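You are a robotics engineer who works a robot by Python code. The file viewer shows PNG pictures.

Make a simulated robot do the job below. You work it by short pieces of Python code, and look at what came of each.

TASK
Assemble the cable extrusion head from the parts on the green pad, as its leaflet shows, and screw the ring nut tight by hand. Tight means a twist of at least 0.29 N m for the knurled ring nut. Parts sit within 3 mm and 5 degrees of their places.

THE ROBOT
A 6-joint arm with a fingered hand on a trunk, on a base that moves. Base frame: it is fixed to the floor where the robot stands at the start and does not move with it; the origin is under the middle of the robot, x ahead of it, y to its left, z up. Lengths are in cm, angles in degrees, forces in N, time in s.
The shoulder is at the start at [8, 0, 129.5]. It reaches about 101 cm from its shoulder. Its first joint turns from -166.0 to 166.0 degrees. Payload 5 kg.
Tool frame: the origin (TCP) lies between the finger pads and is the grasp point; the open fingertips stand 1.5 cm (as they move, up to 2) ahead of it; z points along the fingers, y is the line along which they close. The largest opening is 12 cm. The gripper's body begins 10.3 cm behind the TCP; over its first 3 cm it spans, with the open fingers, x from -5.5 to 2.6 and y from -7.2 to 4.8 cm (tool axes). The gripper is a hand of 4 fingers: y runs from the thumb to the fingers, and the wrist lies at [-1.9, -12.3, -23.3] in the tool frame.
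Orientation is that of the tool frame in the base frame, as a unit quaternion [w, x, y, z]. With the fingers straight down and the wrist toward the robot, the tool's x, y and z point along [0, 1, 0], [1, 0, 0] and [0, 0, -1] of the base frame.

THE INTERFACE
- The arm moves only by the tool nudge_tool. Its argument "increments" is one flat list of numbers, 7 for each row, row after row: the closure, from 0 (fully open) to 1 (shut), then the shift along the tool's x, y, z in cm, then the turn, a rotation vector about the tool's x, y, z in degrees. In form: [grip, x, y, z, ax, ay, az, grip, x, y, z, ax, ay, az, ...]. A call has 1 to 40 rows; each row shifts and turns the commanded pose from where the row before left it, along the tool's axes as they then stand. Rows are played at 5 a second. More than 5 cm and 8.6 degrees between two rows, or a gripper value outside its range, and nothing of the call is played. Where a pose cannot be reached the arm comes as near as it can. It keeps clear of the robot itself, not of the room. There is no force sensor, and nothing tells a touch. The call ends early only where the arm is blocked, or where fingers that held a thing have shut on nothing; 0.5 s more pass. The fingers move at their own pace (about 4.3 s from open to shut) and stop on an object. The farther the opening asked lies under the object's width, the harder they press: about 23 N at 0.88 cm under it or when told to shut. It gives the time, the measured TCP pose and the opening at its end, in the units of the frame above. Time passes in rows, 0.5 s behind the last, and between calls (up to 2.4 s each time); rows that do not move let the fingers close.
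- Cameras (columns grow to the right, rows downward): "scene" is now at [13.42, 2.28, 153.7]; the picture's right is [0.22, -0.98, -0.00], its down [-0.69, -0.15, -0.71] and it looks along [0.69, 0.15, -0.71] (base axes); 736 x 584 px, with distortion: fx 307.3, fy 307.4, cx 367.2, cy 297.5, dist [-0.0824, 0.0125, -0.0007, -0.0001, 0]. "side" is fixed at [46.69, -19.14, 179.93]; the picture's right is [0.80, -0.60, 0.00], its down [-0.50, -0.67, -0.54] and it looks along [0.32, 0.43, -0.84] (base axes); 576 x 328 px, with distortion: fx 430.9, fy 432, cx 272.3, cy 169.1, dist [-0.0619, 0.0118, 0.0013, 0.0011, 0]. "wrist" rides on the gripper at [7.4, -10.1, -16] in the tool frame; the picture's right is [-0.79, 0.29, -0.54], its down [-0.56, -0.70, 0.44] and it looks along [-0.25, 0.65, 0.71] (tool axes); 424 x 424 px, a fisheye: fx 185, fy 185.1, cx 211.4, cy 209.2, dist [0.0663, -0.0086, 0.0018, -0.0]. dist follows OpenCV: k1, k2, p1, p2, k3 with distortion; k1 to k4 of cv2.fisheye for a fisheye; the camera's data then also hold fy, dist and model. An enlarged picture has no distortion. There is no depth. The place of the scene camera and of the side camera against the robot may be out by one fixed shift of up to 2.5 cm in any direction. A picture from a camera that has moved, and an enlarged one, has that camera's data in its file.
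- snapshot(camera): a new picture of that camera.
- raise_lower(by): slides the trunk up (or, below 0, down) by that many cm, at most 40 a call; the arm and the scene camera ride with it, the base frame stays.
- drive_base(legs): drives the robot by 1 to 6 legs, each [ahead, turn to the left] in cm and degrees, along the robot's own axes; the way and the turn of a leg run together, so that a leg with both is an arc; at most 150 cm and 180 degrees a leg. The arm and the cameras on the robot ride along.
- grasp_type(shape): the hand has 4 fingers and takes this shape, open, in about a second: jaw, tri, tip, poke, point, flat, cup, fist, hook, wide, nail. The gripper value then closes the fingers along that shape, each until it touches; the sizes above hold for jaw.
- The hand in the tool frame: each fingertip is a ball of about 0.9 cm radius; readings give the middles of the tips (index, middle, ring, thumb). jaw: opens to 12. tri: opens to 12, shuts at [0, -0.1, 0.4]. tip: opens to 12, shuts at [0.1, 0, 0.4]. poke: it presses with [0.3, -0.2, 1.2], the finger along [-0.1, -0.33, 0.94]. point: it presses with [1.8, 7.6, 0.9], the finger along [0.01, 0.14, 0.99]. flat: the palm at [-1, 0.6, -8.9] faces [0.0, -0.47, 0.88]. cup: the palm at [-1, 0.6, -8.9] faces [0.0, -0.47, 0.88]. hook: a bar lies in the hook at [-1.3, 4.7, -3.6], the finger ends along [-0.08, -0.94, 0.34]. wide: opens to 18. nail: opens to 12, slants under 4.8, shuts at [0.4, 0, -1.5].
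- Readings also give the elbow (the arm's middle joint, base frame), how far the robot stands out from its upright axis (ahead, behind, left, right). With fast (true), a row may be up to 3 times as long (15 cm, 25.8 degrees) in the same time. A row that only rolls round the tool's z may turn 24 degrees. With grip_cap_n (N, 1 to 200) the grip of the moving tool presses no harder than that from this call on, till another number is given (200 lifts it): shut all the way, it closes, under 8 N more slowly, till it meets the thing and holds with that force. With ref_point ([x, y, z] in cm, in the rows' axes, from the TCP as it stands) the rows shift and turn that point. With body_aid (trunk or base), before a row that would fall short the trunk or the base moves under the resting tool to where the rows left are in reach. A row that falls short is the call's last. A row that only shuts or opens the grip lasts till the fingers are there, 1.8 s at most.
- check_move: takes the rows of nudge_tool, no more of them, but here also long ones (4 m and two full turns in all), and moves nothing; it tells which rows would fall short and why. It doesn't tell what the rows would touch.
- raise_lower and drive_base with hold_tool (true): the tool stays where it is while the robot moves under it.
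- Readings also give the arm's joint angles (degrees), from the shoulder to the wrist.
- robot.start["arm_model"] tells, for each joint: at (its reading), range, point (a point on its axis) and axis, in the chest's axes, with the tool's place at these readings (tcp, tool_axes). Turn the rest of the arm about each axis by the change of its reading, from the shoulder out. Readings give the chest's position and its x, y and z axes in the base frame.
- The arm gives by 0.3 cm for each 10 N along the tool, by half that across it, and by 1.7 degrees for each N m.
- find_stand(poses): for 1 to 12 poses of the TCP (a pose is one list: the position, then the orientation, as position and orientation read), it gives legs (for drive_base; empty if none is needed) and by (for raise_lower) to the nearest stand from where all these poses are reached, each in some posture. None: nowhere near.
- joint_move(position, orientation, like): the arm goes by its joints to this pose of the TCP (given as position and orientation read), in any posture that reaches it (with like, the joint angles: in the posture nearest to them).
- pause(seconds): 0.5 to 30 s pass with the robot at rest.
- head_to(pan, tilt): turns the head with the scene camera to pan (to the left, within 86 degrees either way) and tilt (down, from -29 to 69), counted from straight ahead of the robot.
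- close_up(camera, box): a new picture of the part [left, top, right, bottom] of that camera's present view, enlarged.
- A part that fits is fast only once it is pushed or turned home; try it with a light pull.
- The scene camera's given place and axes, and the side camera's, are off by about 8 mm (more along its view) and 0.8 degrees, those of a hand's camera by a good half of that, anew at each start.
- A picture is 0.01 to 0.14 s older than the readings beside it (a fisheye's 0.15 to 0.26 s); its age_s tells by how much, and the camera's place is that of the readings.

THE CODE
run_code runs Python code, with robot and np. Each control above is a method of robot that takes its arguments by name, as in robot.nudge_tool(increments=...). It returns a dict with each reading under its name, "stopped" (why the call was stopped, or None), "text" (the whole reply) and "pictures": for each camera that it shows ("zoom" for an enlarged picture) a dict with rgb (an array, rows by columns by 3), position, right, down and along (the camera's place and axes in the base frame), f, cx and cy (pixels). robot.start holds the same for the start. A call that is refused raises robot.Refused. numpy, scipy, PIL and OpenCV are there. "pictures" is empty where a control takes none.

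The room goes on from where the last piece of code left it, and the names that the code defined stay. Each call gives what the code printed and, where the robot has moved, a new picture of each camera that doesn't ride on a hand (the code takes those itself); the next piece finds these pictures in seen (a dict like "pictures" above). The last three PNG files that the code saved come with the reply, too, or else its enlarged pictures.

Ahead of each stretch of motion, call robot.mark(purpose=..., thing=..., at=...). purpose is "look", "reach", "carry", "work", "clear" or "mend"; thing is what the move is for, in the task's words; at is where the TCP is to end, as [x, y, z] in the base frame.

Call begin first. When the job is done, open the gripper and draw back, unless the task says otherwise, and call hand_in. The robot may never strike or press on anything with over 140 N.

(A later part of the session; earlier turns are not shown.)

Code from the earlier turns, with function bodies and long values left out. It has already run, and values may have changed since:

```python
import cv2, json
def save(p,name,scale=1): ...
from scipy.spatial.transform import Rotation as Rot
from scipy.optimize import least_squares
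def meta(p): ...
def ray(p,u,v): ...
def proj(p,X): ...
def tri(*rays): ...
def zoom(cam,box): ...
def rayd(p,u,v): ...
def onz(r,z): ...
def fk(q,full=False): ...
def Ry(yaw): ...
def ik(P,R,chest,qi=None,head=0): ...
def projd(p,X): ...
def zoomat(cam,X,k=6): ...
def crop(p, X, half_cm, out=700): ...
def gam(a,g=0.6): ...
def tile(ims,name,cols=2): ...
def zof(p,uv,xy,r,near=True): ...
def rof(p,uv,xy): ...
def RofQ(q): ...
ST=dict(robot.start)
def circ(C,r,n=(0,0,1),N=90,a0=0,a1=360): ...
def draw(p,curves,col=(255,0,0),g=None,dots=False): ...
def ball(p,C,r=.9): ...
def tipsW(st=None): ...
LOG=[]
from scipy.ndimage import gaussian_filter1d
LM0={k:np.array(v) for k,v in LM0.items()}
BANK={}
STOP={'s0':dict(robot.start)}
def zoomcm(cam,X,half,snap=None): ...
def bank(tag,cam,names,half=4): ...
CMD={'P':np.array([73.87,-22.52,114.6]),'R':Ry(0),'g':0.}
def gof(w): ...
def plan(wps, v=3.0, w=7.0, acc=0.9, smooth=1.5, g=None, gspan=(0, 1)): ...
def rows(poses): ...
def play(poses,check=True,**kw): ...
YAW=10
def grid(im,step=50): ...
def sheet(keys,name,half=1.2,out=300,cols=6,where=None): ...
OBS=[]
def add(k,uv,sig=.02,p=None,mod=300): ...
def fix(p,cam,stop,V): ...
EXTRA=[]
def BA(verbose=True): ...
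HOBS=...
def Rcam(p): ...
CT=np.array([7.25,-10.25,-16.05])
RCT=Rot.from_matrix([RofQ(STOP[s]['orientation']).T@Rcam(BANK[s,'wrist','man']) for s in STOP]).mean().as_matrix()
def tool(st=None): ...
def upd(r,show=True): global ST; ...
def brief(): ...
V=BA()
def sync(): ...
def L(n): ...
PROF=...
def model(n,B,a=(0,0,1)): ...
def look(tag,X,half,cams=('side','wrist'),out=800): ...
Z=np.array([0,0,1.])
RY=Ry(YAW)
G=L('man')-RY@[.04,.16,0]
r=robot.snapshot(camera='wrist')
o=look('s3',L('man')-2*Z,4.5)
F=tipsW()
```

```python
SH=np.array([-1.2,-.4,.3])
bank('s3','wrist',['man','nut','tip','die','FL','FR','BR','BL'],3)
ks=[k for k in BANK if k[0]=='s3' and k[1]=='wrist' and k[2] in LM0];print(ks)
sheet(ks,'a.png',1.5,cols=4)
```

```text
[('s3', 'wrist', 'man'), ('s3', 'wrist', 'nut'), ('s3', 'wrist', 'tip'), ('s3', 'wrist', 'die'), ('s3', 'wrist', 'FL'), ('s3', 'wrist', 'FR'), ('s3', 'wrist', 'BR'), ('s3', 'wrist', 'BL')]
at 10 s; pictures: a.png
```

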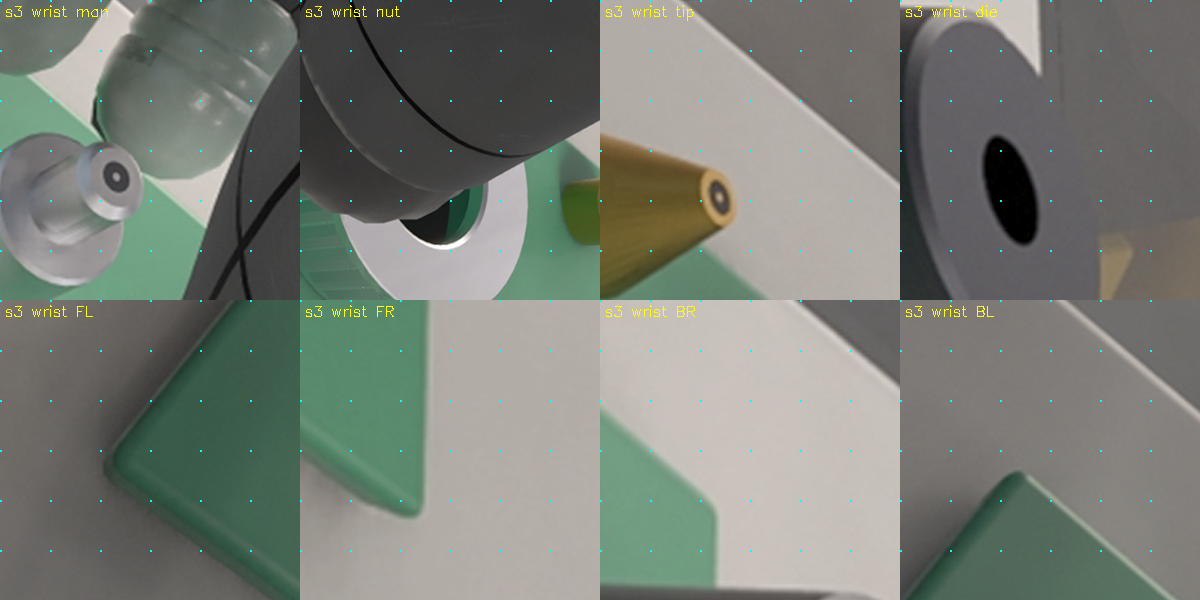

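```python
for n,uv in dict(man=(116,177),tip=(718.5,197),die=(1010.5,190),FL=(123,462),FR=(416,506),BR=(708,515),BL=(1018,483)).items(): add(('s3','wrist',n),uv,.04 if len(n)==2 else .012)
def unfix(pc,raw,cam):  # a crop of a corrected picture, back with the camera's given data
    q=meta(raw);q.update(f=pc['f']/(1+V['f',cam][0]),cx=pc['cx'],cy=pc['cy']);return q
u3s=unfix(o['side'],BANK['s3','side','look'],'side');u3w=unfix(o['wrist'],BANK['s3','wrist','look'],'wrist')
HOBS+=[('s3','side',3,u3s,(270,527),.1),('s3','wrist',0,u3w,(400,154),.1),('s3','wrist',1,u3w,(548,254),.1),('s3','wrist',3,u3w,(338,570),.15)]
# the commanded chain as it was before my re-sync
P2,R2=tool(STOP['s2']);Pc2,Rc2=STOP['s2']['cmd']
CMD.update(P=Pc2+Rc2@R2.T@(G-P2),R=Rc2@R2.T@RY);STOP['s3']['cmd']=ST['cmd']=(CMD['P'].copy(),CMD['R'].copy());print(CMD)
STOP['s1']['cmd']=(np.array([73.87,-22.52,114.6]),Ry(0))
FREE=['s1','s2','s3']
rv=lambda v:cv2.Rodrigues(np.radians(np.array(v,float)))[0]
rl=lambda M:np.degrees(cv2.Rodrigues(M)[0].ravel())
def rl(M): return np.degrees(Rot.from_matrix(M).as_rotvec())
def toolV(s,Vv=None):
    Vv=Vv or V;P,R=tool(STOP[s])
    if ('P',s) in Vv: return P+Vv['P',s],rv(Vv['R',s])@R
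    return (P+np.array(STOP[s]['position']))/2,R
def fix(p,cam,stop,V,T=None):
    if cam=='wrist':
        P,R=T or toolV(stop,V);Rc=R@RCT;pos=P+R@CT
    else:
        b=BANK['s1',cam,'full'] if (stop=='s1' or cam=='side') else p
        Rc=np.stack([b['right'],b['down'],b['along']],1);pos=b['position']+V['shift']
    pos=pos+Rc@V['t',cam];Rc=Rc@rv(V['r',cam])
    if cam=='scene' and ('st',stop,cam) in V: pos=pos+V['st',stop,cam];Rc=rv(V['sr',stop,cam])@Rc
    q=dict(p);q.update(position=pos,right=Rc[:,0],down=Rc[:,1],along=Rc[:,2],f=p['f']*(1+V['f',cam][0]));return q
def BA(verbose=1):
    pri={'shift':(np.zeros(3),1.2),'c0':(np.zeros(3),.2),'cr':(np.zeros(3),.2)}
    for c,(a,b) in dict(scene=(.5,.46),side=(.5,.46),wrist=(.3,.27)).items():
        pri['t',c]=(np.zeros(3),a*np.array([1,1,1.7]));pri['r',c]=(np.zeros(3),b);pri['f',c]=(np.zeros(1),.001)
    stops=[]
    for o in OBS:
        if o[1]=='scene': pri['st',o[0],o[1]]=(np.zeros(3),.08);pri['sr',o[0],o[1]]=(np.zeros(3),.06)
        if o[1]=='wrist' and o[0] not in stops: stops.append(o[0]);pri['P',o[0]]=(np.zeros(3),.12);pri['R',o[0]]=(np.zeros(3),.12)
        pri['L',o[2]]=(LM0[o[2]].astype(float),10.)
    for o in HOBS:
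        if isinstance(o[2],str): pri['H',o[2]]=(np.zeros(3),20.)
    keys=list(pri);ix=np.cumsum([0]+[len(pri[k][0]) for k in keys])
    un=lambda x:{k:x[ix[i]:ix[i+1]] for i,k in enumerate(keys)}
    T0_={s:tool(STOP[s]) for s in stops}
    def res(x):
        V=un(x);r=[];T={s:(T0_[s][0]+V['P',s],rv(V['R',s])@T0_[s][1]) for s in stops};C={}
        def cam(p,c,s):
            if (c,s) not in C: C[c,s]=fix(p,c,s,V,T.get(s))
            return C[c,s]
        def e(p,c,s,X,uv,sg):
            q=cam(p,c,s);d=X-q['position'];z=d@q['along'];f=p['f']*(1+V['f',c][0])
            return [(d@q['right']-(uv[0]-p['cx'])*z/f)/sg,(d@q['down']-(uv[1]-p['cy'])*z/f)/sg]
        for s,c,n,p,uv,sg in OBS: r.append(e(p,c,s,V['L',n],uv,sg))
        for s,c,n,p,uv,sg in HOBS:
            P,R=T[s];r.append(e(p,c,s,P+R@(V['H',n] if isinstance(n,str) else np.array(STOP[s]['fingertips'][n])),uv,sg))
        for s in stops:
            P,R=T[s];r.append((P-STOP[s]['position'])/.12)
            if s in FREE:
                Pc,Rc=STOP[s]['cmd'];r.append((P-Pc-V['c0'])/.1);M=R@Rc.T;r.append((np.degrees([M[2,1]-M[1,2],M[0,2]-M[2,0],M[1,0]-M[0,1]])/2-V['cr'])/.2)
        z=np.array([V['L',n][2] for n in('FL','FR','BR','BL')]);r.append((z-z.mean())/.02)
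        r.append([(V['L','boltL'][2]-V['L','boltR'][2])/.01])
        for f in EXTRA: r.append(np.atleast_1d(f(V)))
        r+=[(V[k]-pri[k][0])/pri[k][1] for k in keys]
        return np.concatenate(r)
    x0=np.concatenate([globals().get('V',{}).get(k,pri[k][0]) for k in keys])
    s=least_squares(res,x0,loss='soft_l1',f_scale=2.5,x_scale='jac',max_nfev=20);Vv=un(s.x);sd=un(np.sqrt(np.diag(np.linalg.inv(s.jac.T@s.jac))))
    if verbose:
        print('cost',s.cost,len(s.fun)-len(x0))
        for k in keys:
            if verbose==2 or k[0] in('L','H','c') or k[1]=='wrist': print(k,Vv[k],sd[k])
        for st in stops[-4:]:
            P,R=toolV(st,Vv);print(st,'P',P,'-read',P-STOP[st]['position'],'-cam',Vv['P',st],Vv['R',st],*(('-cmd',P-STOP[st]['cmd'][0],rl(R@STOP[st]['cmd'][1].T)) if 'cmd' in STOP[st] else ()))
        for o,e in zip(OBS+HOBS,s.fun[:2*len(OBS+HOBS)].reshape(-1,2)):
            if np.linalg.norm(e)>2: print('  res',o[:3],e*o[5])
    return Vv
V=BA()
P,R=toolV('s3');print('mandrel top in tool',R.T@(L('man')-P))
F=P+np.array(ST['fingertips'])@R.T
ims=[fix({**u,'rgb':o[c]['rgb']},c,'s3',V) for c,u in(('side',u3s),('wrist',u3w))]
tile([draw(draw(p,[ball(p,f) for f in F[[0,1,3]]],g=.7,dots=True),model('man',L('man')-7*Z),(0,255,255),dots=True) for p in ims],'a.png')
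```

```text
{'P': array([89.396, 24.662, 88.552]), 'R': array([[-0.178,  0.984,  0.003],
       [ 0.984,  0.178,  0.002],
       [ 0.001,  0.004, -1.   ]]), 'g': 0.75}
cost 29.9873570268401 193
c0 [-0.042 -0.102 -0.085] [0.073 0.07  0.07 ]
cr [-0.033  0.06  -0.076] [0.111 0.112 0.112]
('t', 'wrist') [ 0.299 -0.344  0.698] [0.048 0.063 0.097]
('r', 'wrist') [ 0.221 -0.014 -0.227] [0.137 0.097 0.092]
('f', 'wrist') [-0.] [0.001]
('L', 'man') [89.35  24.633 89.803] [0.086 0.064 0.096]
('L', 'nut') [90.293 16.35  85.202] [0.092 0.064 0.105]
('L', 'tip') [93.764  9.706 85.677] [0.091 0.061 0.099]
('L', 'die') [91.037  4.078 87.459] [0.09  0.059 0.097]
('L', 'head') [58.904 20.565 90.734] [0.093 0.098 0.142]
('L', 'FL') [83.876 28.264 82.651] [0.09  0.072 0.104]
('L', 'FR') [84.976 -0.366 82.658] [0.096 0.061 0.103]
('L', 'BR') [95.618  0.012 82.65 ] [0.105 0.065 0.104]
('L', 'BL') [94.55  28.696 82.661] [0.099 0.074 0.105]
('L', 'boltR') [59.357 13.932 82.772] [0.092 0.086 0.132]
('L', 'boltL') [58.563 27.309 82.772] [0.094 0.099 0.132]
s0 P [ 67.823 -22.414 109.15 ] -read [-0.037  0.086  0.03 ] -cam [-0.097  0.057  0.029] [ 0.031 -0.028 -0.042]
s1 P [ 73.89  -22.619 114.538] -read [ 0.05  -0.079 -0.042] -cam [ 0.009  0.011 -0.003] [ 0.022 -0.051 -0.004] -cmd [ 0.02  -0.099 -0.062] [ 0.069  0.02  -0.077]
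s2 P [88.621 24.61  96.384] -read [-0.009  0.05   0.064] -cam [0.09  0.023 0.034] [-0.058  0.013  0.06 ] -cmd [-0.179 -0.09  -0.116] [-0.157  0.211 -0.221]
s3 P [89.404 24.521 88.453] -read [ 0.004  0.051 -0.017] -cam [ 0.006 -0.18  -0.06 ] [-0.     0.009  0.04 ] -cmd [ 0.009 -0.141 -0.099] [-0.044  0.014 -0.012]
mandrel top in tool [ 0.12  -0.029 -1.35 ]
at 10 s; pictures: a.png
```

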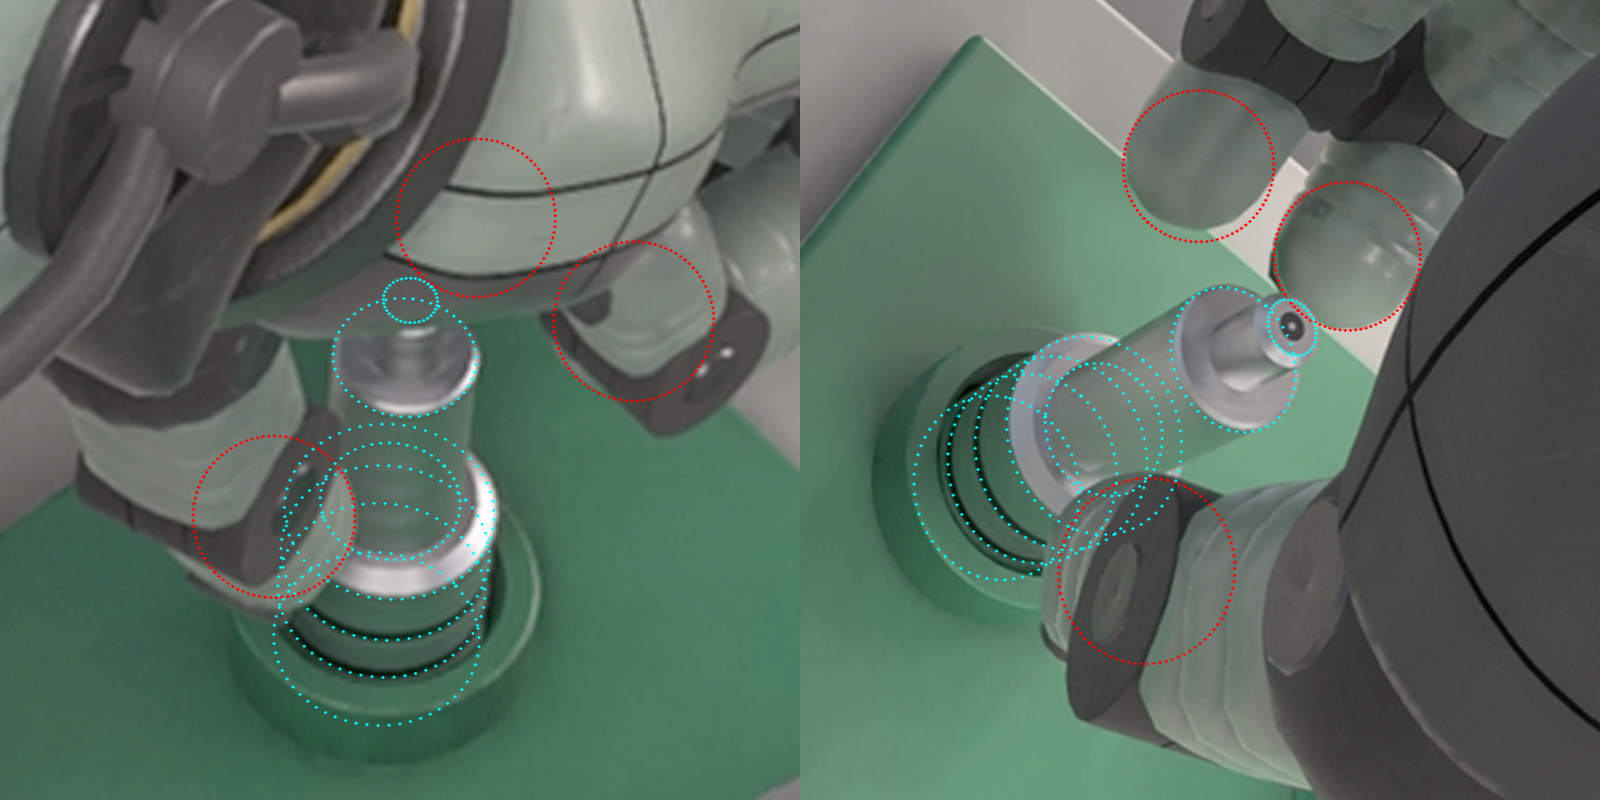

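```python
def hold(n,g=None,d=np.zeros(3),nd=2):
    g=CMD['g'] if g is None else g
    return [(CMD['P']+np.array(d)*min(1,(i+1)/nd),CMD['R'],CMD['g']+(g-CMD['g'])*(i+1)/n) for i in range(n)]
def brief():
    P=np.array(ST['position']);R=tool()[1];print('t',ST['clock'],'stopped',ST['stopped'],'P',P,'cam',tool()[0],'P-cmd',P-CMD['P'],'rot err',rl(R@CMD['R'].T).round(2),'z axis',R[:,2],'w',ST['grip_width'],'\n  tips',ST['fingertips'],'q',ST['joint angles'],'chest',ST['chest position'])
ps=hold(5,gof(1.1),CMD['R']@[.12,-.22,0]);ps+=[(ps[-1][0],ps[-1][1],1.0)]*2
play(ps,check=False,grip_cap_n=12)
o=look('s4',L('man')-2*Z,4.5);P,R=toolV('s4');F=P+np.array(ST['fingertips'])@R.T
tile([draw(draw(p,[ball(p,f) for f in F[[0,1,3]]],g=.7,dots=True),model('man',L('man')-7*Z),(0,255,255),dots=True) for p in o.values()],'a.png')
```

```text
t 12.3 stopped None P [89.25 24.6  88.5 ] cam [89.271 24.854 88.477] P-cmd [ 0.092 -0.141 -0.051] rot err [-0.07  0.05 -0.  ] z axis [ 0.003  0.001 -1.   ] w 1.09 
  tips [[1.09, 1.31, 0.36], [-1.22, 1.33, 0.44], [-3.37, -0.6, -7.7], [0.12, -1.24, 0.16]] q [-18.1, 47.0, 0.0, 52.4, -5.3, -62.6, 8.6] chest [5.9, -0.01, 135.01]
at 12 s; pictures: scene, side, a.png
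```

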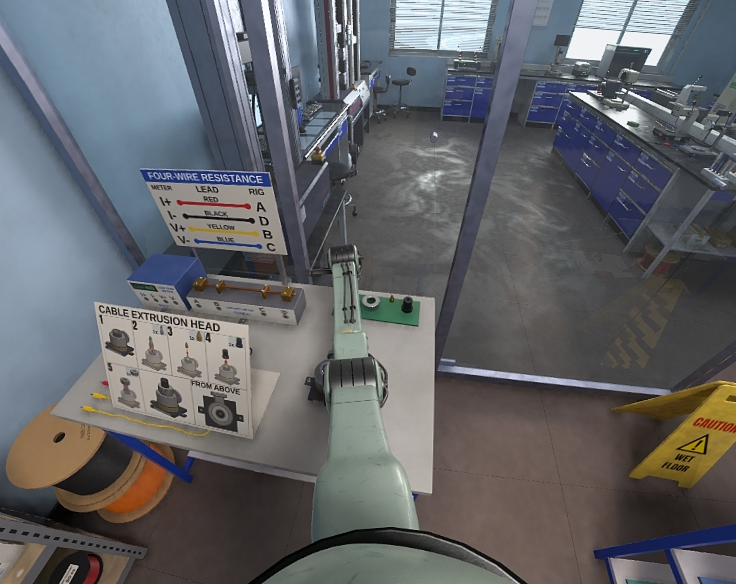

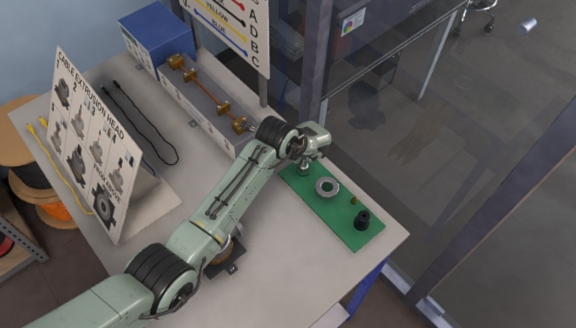

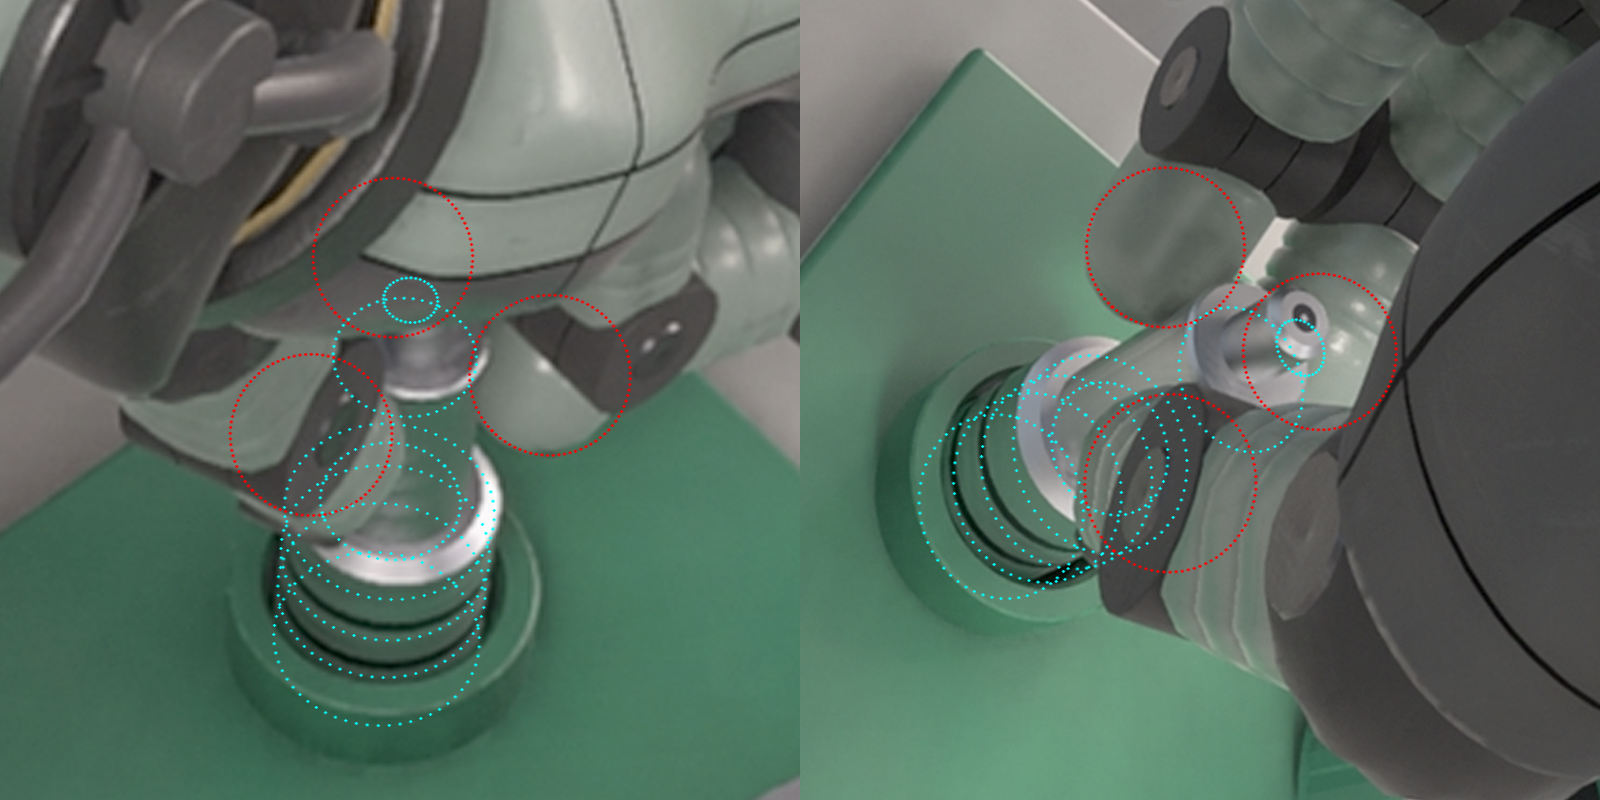

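```python
RY=CMD['R'].copy()
H=L('head');A=np.array([H[0],H[1],98.4])-RY@[0,.3,0]-V['c0']*[1,1,0]
robot.mark(purpose='carry',thing='mandrel into the head bore',at=[round(A[0],1),round(A[1],1),92.2])
P=CMD['P']
play(plan([(P+6*Z,RY),(P+[-5,-.7,10.3],RY),(A+[4,.5,.8],RY),(A,RY)],v=3,acc=.55,smooth=1.3))
H=L('head')
def full(name='b.png'): save(robot.snapshot(camera='wrist')['pictures']['wrist'],name,2)
o=look('s5',H+3*Z,5.5,('side','wrist'),900);P,R=toolV('s5');F=P+np.array(ST['fingertips'])@R.T
B=P+R@[0,.25,5.65]
tile([draw(draw(p,model('head',H),g=.7,dots=True),model('man',B),(0,255,255),dots=True) for p in o.values()],'a.png');full()
```

```text
check: every row is in reach
fingertips at the last pose, as now bent (base frame): [[59.8, 21.9, 98.1], [60.2, 19.6, 98.1], [58.6, 17.2, 106.2], [57.5, 20.4, 98.3]]
t 16.4 stopped None P [58.63 20.63 98.53] cam [58.693 20.907 98.486] P-cmd [-0.02   0.017  0.131] rot err [-0.06  0.1  -0.05] z axis [ 0.002  0.001 -1.   ] w 1.02 
  tips [[1.09, 1.31, 0.36], [-1.22, 1.33, 0.44], [-3.31, -0.48, -7.75], [0.05, -1.21, 0.25]] q [-27.0, 14.2, 0.0, 130.1, -10.6, -108.1, 10.0] chest [5.91, 0.0, 135.01]
at 16 s; pictures: scene, side, a.png, b.png
```

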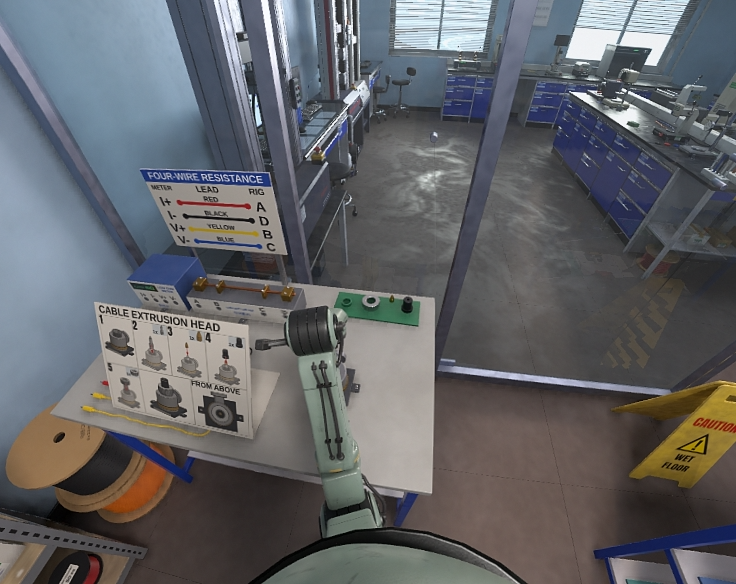

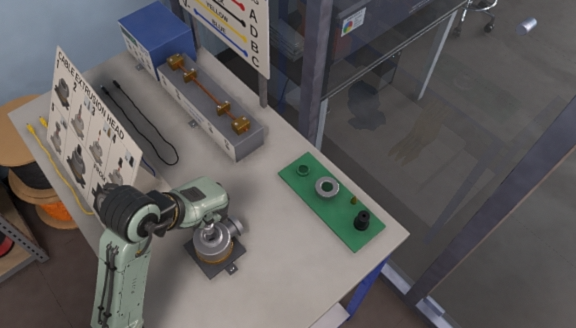

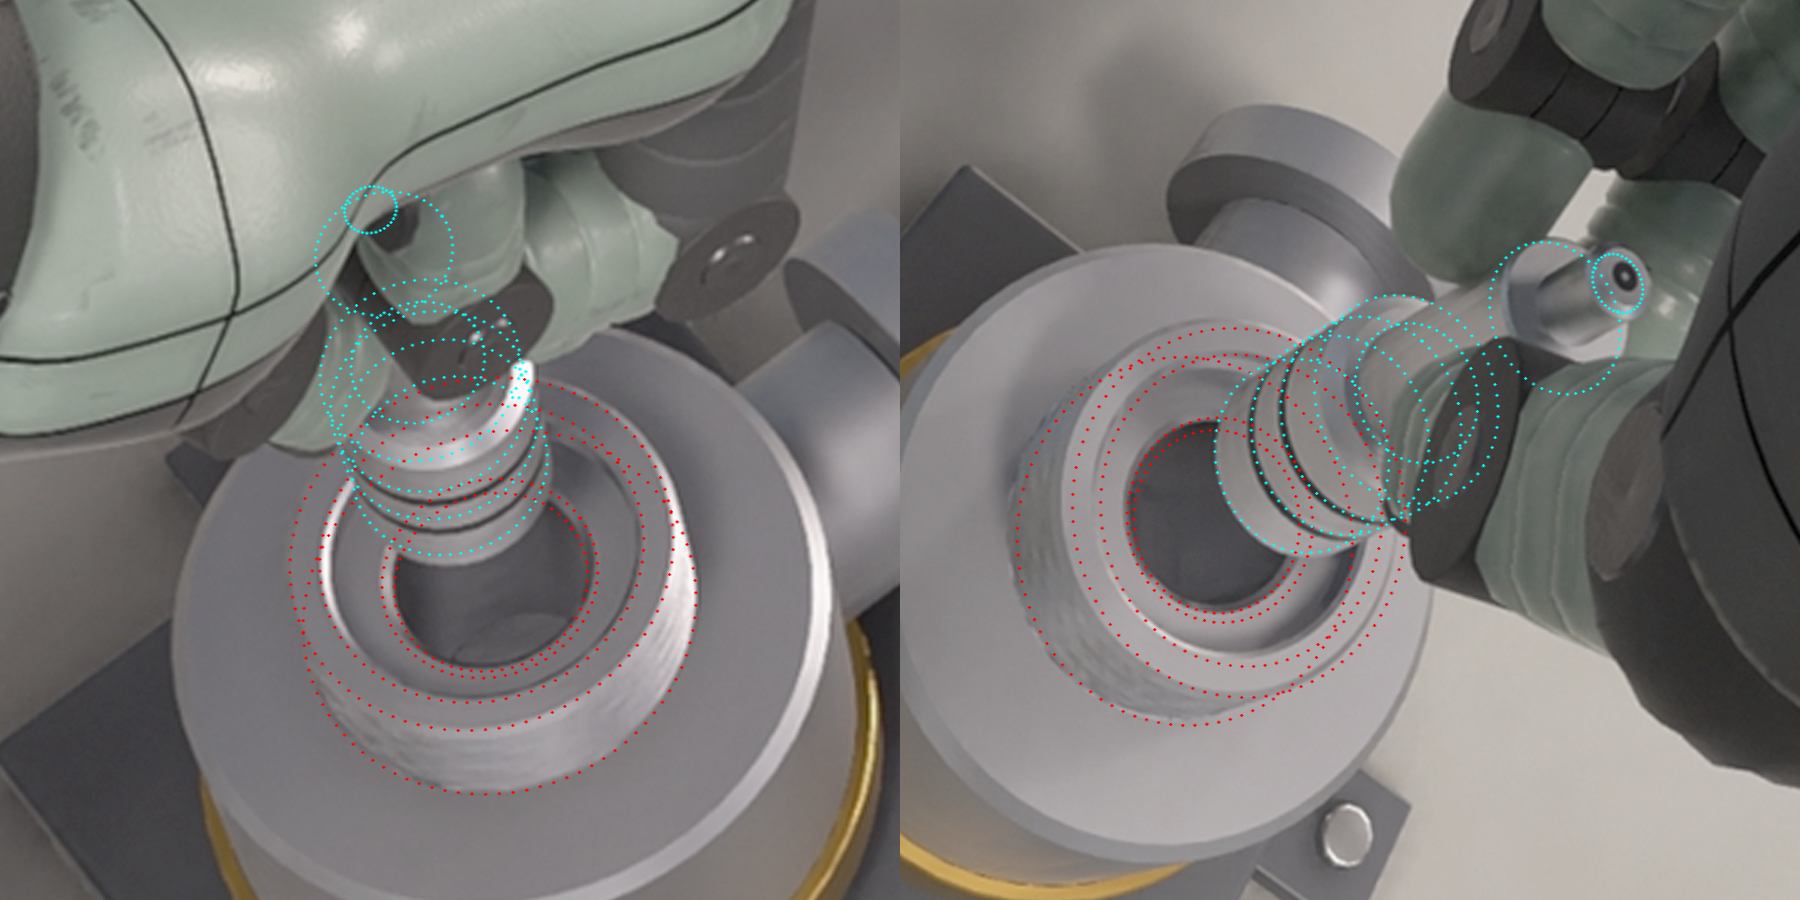

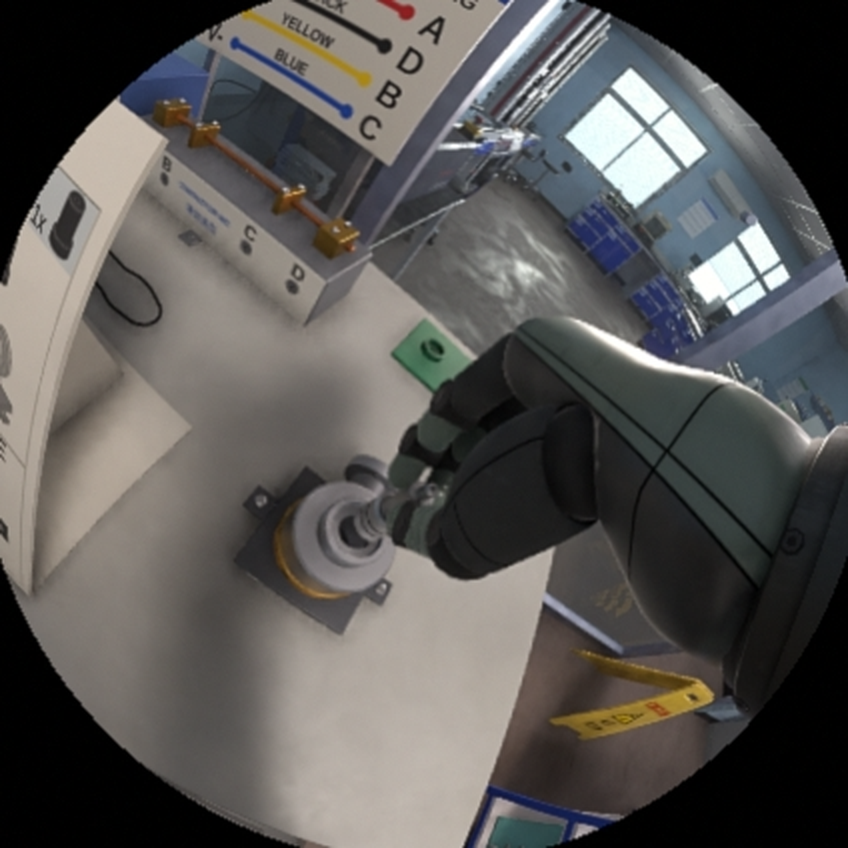

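```python
from scipy.ndimage import map_coordinates, gaussian_filter
def edges(p,C,r,mode,hw=10,arcs=((0,360),),a=(0,0,1),step=5,sm=1.5,ch=None):
    # arcs: picture angles round the projected centre (0 right, 90 down). mode: 'up'/'down' = brighter/darker outward, 'any', 'dark' line
    g=p['rgb'].astype(float);g=gaussian_filter(g.mean(2) if ch is None else g@np.array(ch,float),sm)
    uv=proj(p,circ(C,r,a,N=360//step+1))[:-1];c=proj(p,C);t=np.roll(uv,-1,0)-np.roll(uv,1,0);n=np.c_[t[:,1],-t[:,0]];n/=np.linalg.norm(n,axis=1)[:,None]
    n*=np.sign(((uv-c)*n).sum(1))[:,None];ang=np.degrees(np.arctan2(*(uv-c).T[::-1]));s=np.arange(-hw,hw+.01,.25);out=[]
    for u,m,an in zip(uv,n,ang):
        if not any((an-a0)%360<=a1-a0 for a0,a1 in arcs): continue
        q=u+s[:,None]*m;v=map_coordinates(g,[q[:,1],q[:,0]],order=1);v=gaussian_filter1d(v,3,mode='nearest');d=np.gradient(v)
        i=np.argmax({'up':d,'down':-d,'any':abs(d),'dark':-v,'bright':v}[mode])
        if 3<i<len(s)-4: out.append(q[i])
    return np.array(out)
def cres(p,pts,C,r,a=Z):
    d=p['along']+np.outer((pts[:,0]-p['cx'])/p['f'],p['right'])+np.outer((pts[:,1]-p['cy'])/p['f'],p['down'])
    X=p['position']+d*(((C-p['position'])@a)/(d@a))[:,None];return np.linalg.norm(X-C,axis=1)-r
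def fitc(p,pts,C,r,freer=True):
    s=least_squares(lambda x:cres(p,pts,np.r_[x[:2],C[2]],x[2] if freer else r),[C[0],C[1],r],loss='cauchy',f_scale=.015)
    return np.r_[s.x[:2],C[2]],s.x[2],np.median(abs(s.fun))
def dots(p,pts,col=(0,255,0)):
    q=dict(p);im=p['rgb'].copy()
    for u in pts: cv2.circle(im,tuple(np.round(np.array(u)*16).astype(int)),20,col,-1,cv2.LINE_AA,4)
    q['rgb']=im;return q
def addc(tag,cam,n,p,X,sig=.015):
    q=meta(p);q['f']=p['f']/(1+V['f',cam][0])
    if cam=='scene': q.update({k:BANK[tag,cam,'head'][k] for k in('position','right','down','along')})
    OBS.append((tag,cam,n,q,proj(p,X) if len(X)==3 else np.array(X,float),sig))
LM0['bore']=LM0['head']-.92*Z;ims=[]
for tag,cam,p,arcs in [(s,c,crop(fix(BANK[s,c,'head'],c,s,V),H-.9*Z,2.5,450),((150,390),)) for s,c in(('s0','scene'),('s1','scene'))]+[('s1','side',crop(fix(BANK['s1','side','head'],'side','s1',V),H-.9*Z,2.5,450),((0,360),)),('s5','wrist',crop(o['wrist'],H-.9*Z,2.5,450),((40,265),))]:
    e=edges(p,H-.92*Z,1.22,'up',12,arcs);C,r,m=fitc(p,e,H-.92*Z,1.22);print(tag,cam,C,r,m);C,r,m=fitc(p,e,H-.92*Z,1.225,False);print('   ',C);addc(tag,cam,'bore',p,C);ims.append(dots(p,e))
tile(ims,'a.png',4)
bank('s5','wrist',['FL','BL','boltL','boltR'],3)
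sheet([('s5','wrist',n) for n in ['FL','BL','boltL','boltR']],'b.png',1.5,cols=4)
```

```text
s0 scene [59.02  20.649 89.814] 1.236922415115195 0.00904581289933537
    [59.031 20.659 89.814]
s1 scene [59.015 20.621 89.814] 1.2333799798116134 0.004702230092239912
    [59.023 20.628 89.814]
s1 side [58.923 20.643 89.814] 1.2567324739634724 0.010856308049345231
    [58.92  20.62  89.814]
s5 wrist [58.93  20.623 89.814] 1.2830935366361202 0.007900386258639758
    [58.866 20.671 89.814]
at 16 s; pictures: a.png, b.png
```

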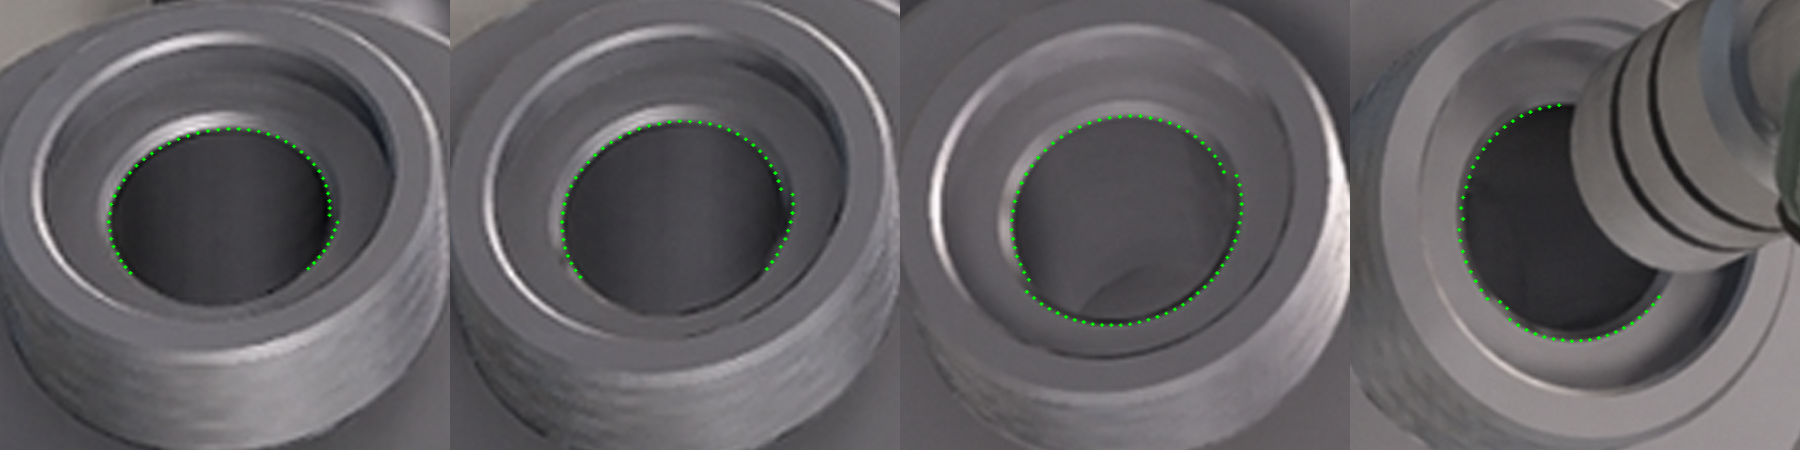

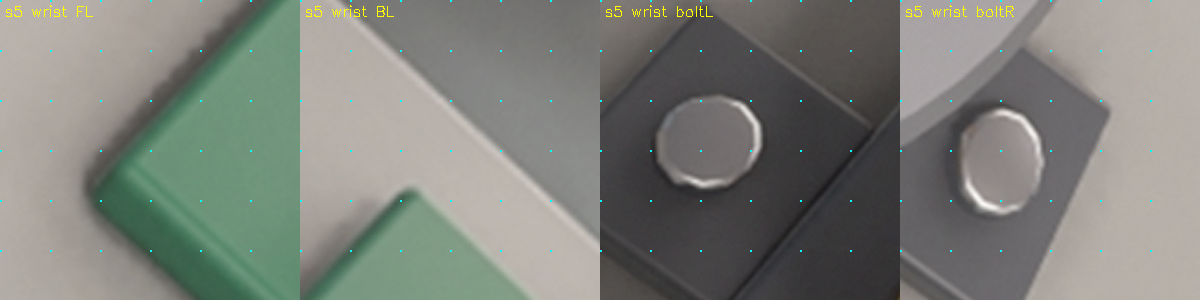

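```python
OBS[:]=[x for x in OBS if x[2]!='bore']
for n,uv in dict(FL=(126,163),BL=(412,199),boltL=(710,140),boltR=(1002,160)).items(): add(('s5','wrist',n),uv,.04 if len(n)==2 else .02)
FREE+=['s5'];V=BA(0);H=L('head');print(H)
ims=[]
for s,c,k in [('s5','wrist','look'),('s1','side','head'),('s1','scene','head')]:
    p=crop(fix(BANK[s,c,k],c,s,V),H,3,660)
    ims.append(draw(p,[circ(H,2.03,N=40),circ(H,2.37,N=40),circ(H-.8*Z,1.36,N=30)],dots=True))
tile(ims,'a.png',3)
```

```text
[58.875 20.576 90.722]
at 16 s; pictures: a.png
```

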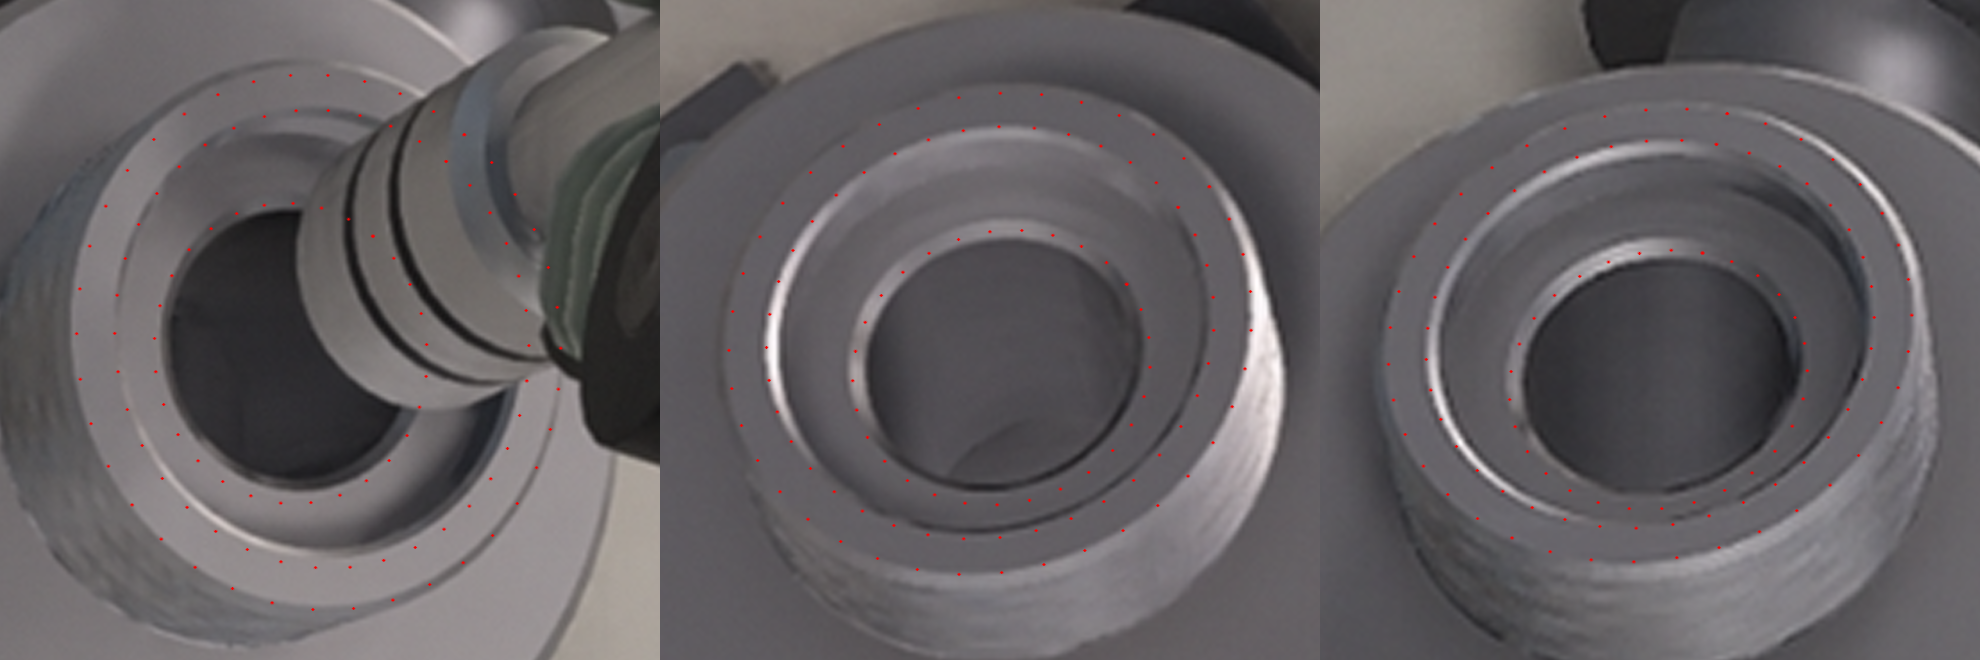

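```python
OBS[:]=[x for x in OBS if not(x[2]=='head' and x[0]=='s1')]
for (s,c),p,d in zip([('s5','wrist'),('s1','side'),('s1','scene')],ims,[(-1,-6),(-1,-4),(0,-2)]): addc(s,c,'head',p,np.array([330,330])+d,.015)
EXTRA.append(lambda V:((V['L','boltL']+V['L','boltR'])/2-V['L','head'])[:2]/.02)
PROF['head']=[(0,2.39),(0,2.0),(-.7,1.33),(-1.8,2.5)]
V=BA();H=L('head');P,R=toolV('s5')
B=P+R@[0,.25,5.65]
pw=crop(fix(BANK['s5','wrist','look'],'wrist','s5',V),B+3.2*Z,3.6,900);pd=crop(fix(BANK['s5','side','look'],'side','s5',V),B+1.5*Z,2.5,900)
tile([draw(p,model('man',B),(0,255,255),dots=True) for p in (pd,pw)],'a.png')
```

```text
cost 37.56729782838259 214
c0 [-0.027 -0.049 -0.046] [0.064 0.064 0.063]
cr [-0.041  0.061 -0.071] [0.101 0.101 0.1  ]
('t', 'wrist') [ 0.284 -0.333  0.703] [0.044 0.054 0.095]
('r', 'wrist') [ 0.238  0.013 -0.251] [0.109 0.085 0.084]
('f', 'wrist') [-0.] [0.001]
('L', 'man') [89.344 24.656 89.783] [0.084 0.059 0.092]
('L', 'nut') [90.288 16.367 85.183] [0.089 0.061 0.101]
('L', 'tip') [93.763  9.72  85.662] [0.087 0.058 0.095]
('L', 'die') [91.037  4.088 87.447] [0.086 0.057 0.093]
('L', 'FL') [83.868 28.288 82.631] [0.086 0.065 0.099]
('L', 'FR') [84.975 -0.362 82.642] [0.089 0.059 0.098]
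('L', 'BR') [95.622  0.019 82.635] [0.097 0.063 0.099]
('L', 'BL') [94.536 28.712 82.642] [0.095 0.069 0.1  ]
('L', 'boltR') [59.324 13.938 82.778] [0.081 0.067 0.108]
('L', 'boltL') [58.516 27.316 82.78 ] [0.082 0.075 0.108]
('L', 'head') [58.912 20.615 90.692] [0.079 0.069 0.108]
s1 P [ 73.89  -22.609 114.564] -read [ 0.05  -0.069 -0.016] -cam [0.009 0.021 0.022] [ 0.03  -0.028  0.004] -cmd [ 0.02  -0.089 -0.036] [ 0.076  0.043 -0.068]
s2 P [88.607 24.64  96.385] -read [-0.023  0.08   0.065] -cam [0.076 0.053 0.034] [-0.059  0.026  0.057] -cmd [-0.193 -0.06  -0.115] [-0.159  0.224 -0.223]
s3 P [89.393 24.547 88.449] -read [-0.007  0.077 -0.021] -cam [-0.005 -0.153 -0.064] [-0.003  0.018  0.036] -cmd [-0.002 -0.114 -0.103] [-0.046  0.023 -0.017]
s5 P [58.687 20.674 98.462] -read [ 0.057  0.044 -0.068] -cam [-0.006 -0.233 -0.025] [-0.012 -0.079 -0.007] -cmd [0.037 0.061 0.063] [-0.075  0.021 -0.053]
at 16 s; pictures: a.png
```

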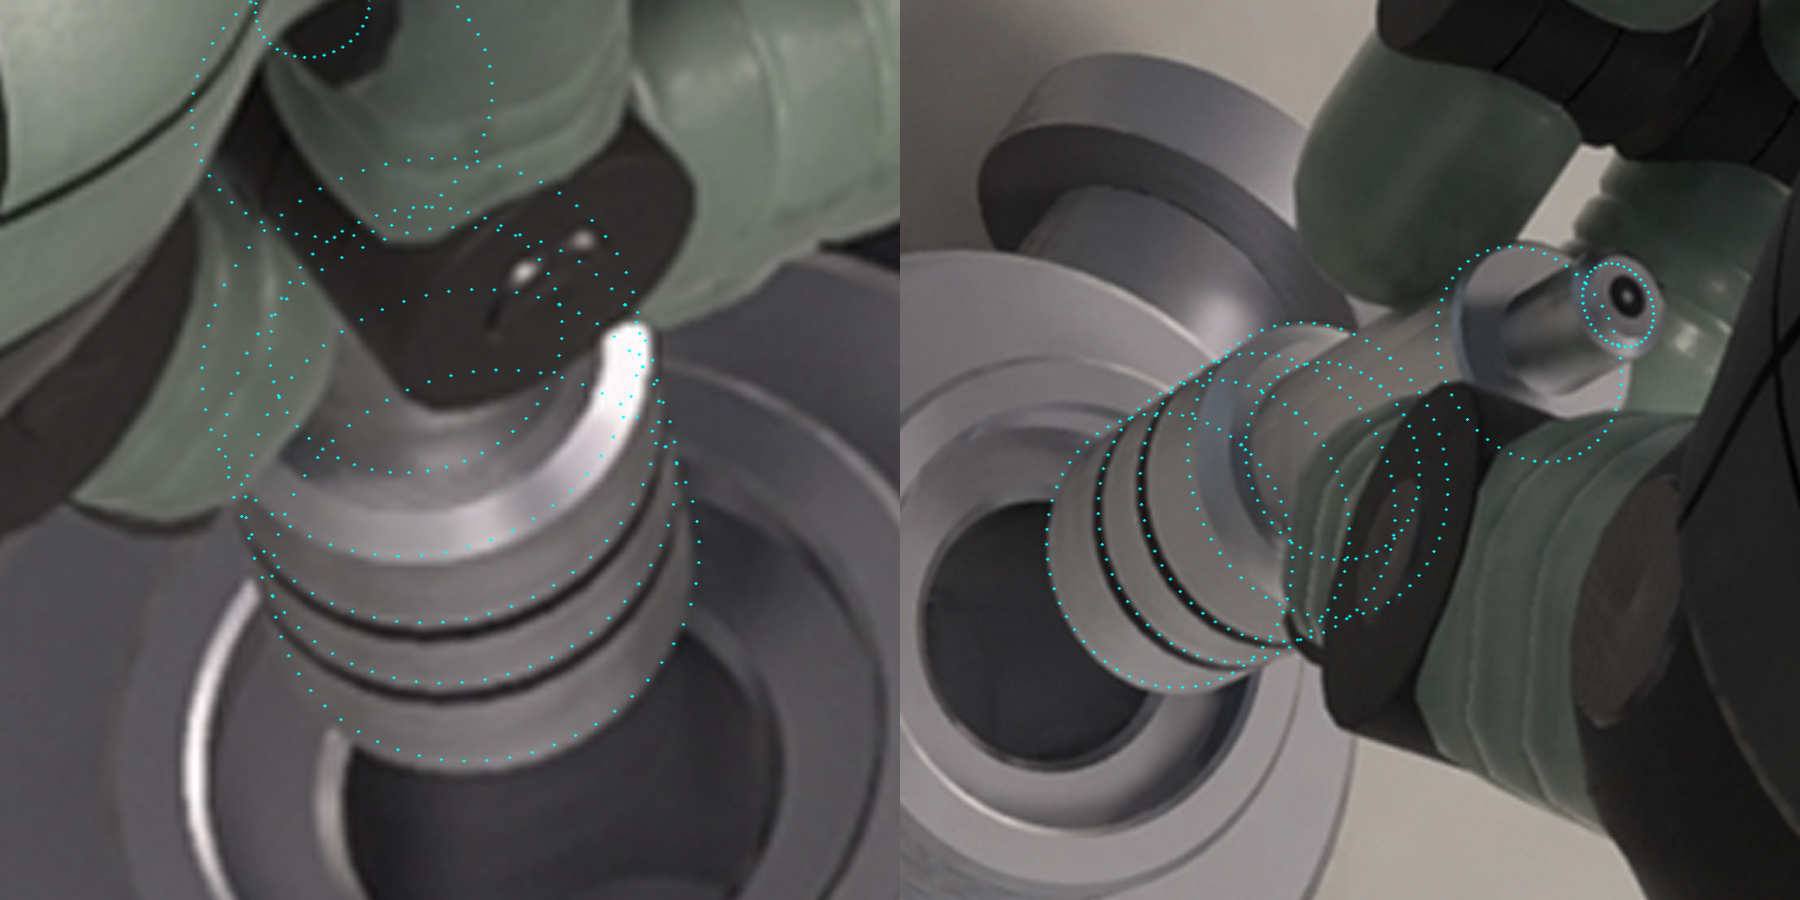

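```python
E=[]
for h in (1.0,1.82):
    E.append((pd,h,edges(pd,B+h*Z,1.2,'dark',24,((-10,160),))));E.append((pw,h,edges(pw,B+h*Z,1.2,'dark',14,((90,235),))))
def f(x):
    b=x[:3];a=np.r_[x[3:5],1];a/=np.linalg.norm(a)
    return np.concatenate([cres(p,e,b+a*(h+(x[6] if h>1.5 else 0)),x[5],a) for p,h,e in E]+[3*(proj(pw,b+7*a)-[727,296])/150])
s=least_squares(f,np.r_[B,0,0,1.2,0],loss='cauchy',f_scale=.02);x=s.x;print(x,np.median(abs(s.fun)))
Bm=x[:3];am=np.r_[x[3:5],1];am/=np.linalg.norm(am)
print('bottom-head',Bm-H,'tilt deg',np.degrees(am[:2]),'bottom in tool',R.T@(Bm-P),'top in tool',R.T@(Bm+7*am-P))
tile([dots(draw(p,model('man',Bm,am),(0,255,255),dots=True),np.vstack([e for q,h,e in E if q is p])) for p in (pd,pw)],'a.png')
```

```text
[58.903 20.66  92.838  0.02   0.005  1.221 -0.009] 0.008900776307910085
bottom-head [-0.008  0.045  2.146] tilt deg [1.143 0.301] bottom in tool [-0.051  0.193  5.625] top in tool [-0.041  0.359 -1.373]
at 16 s; pictures: a.png
```

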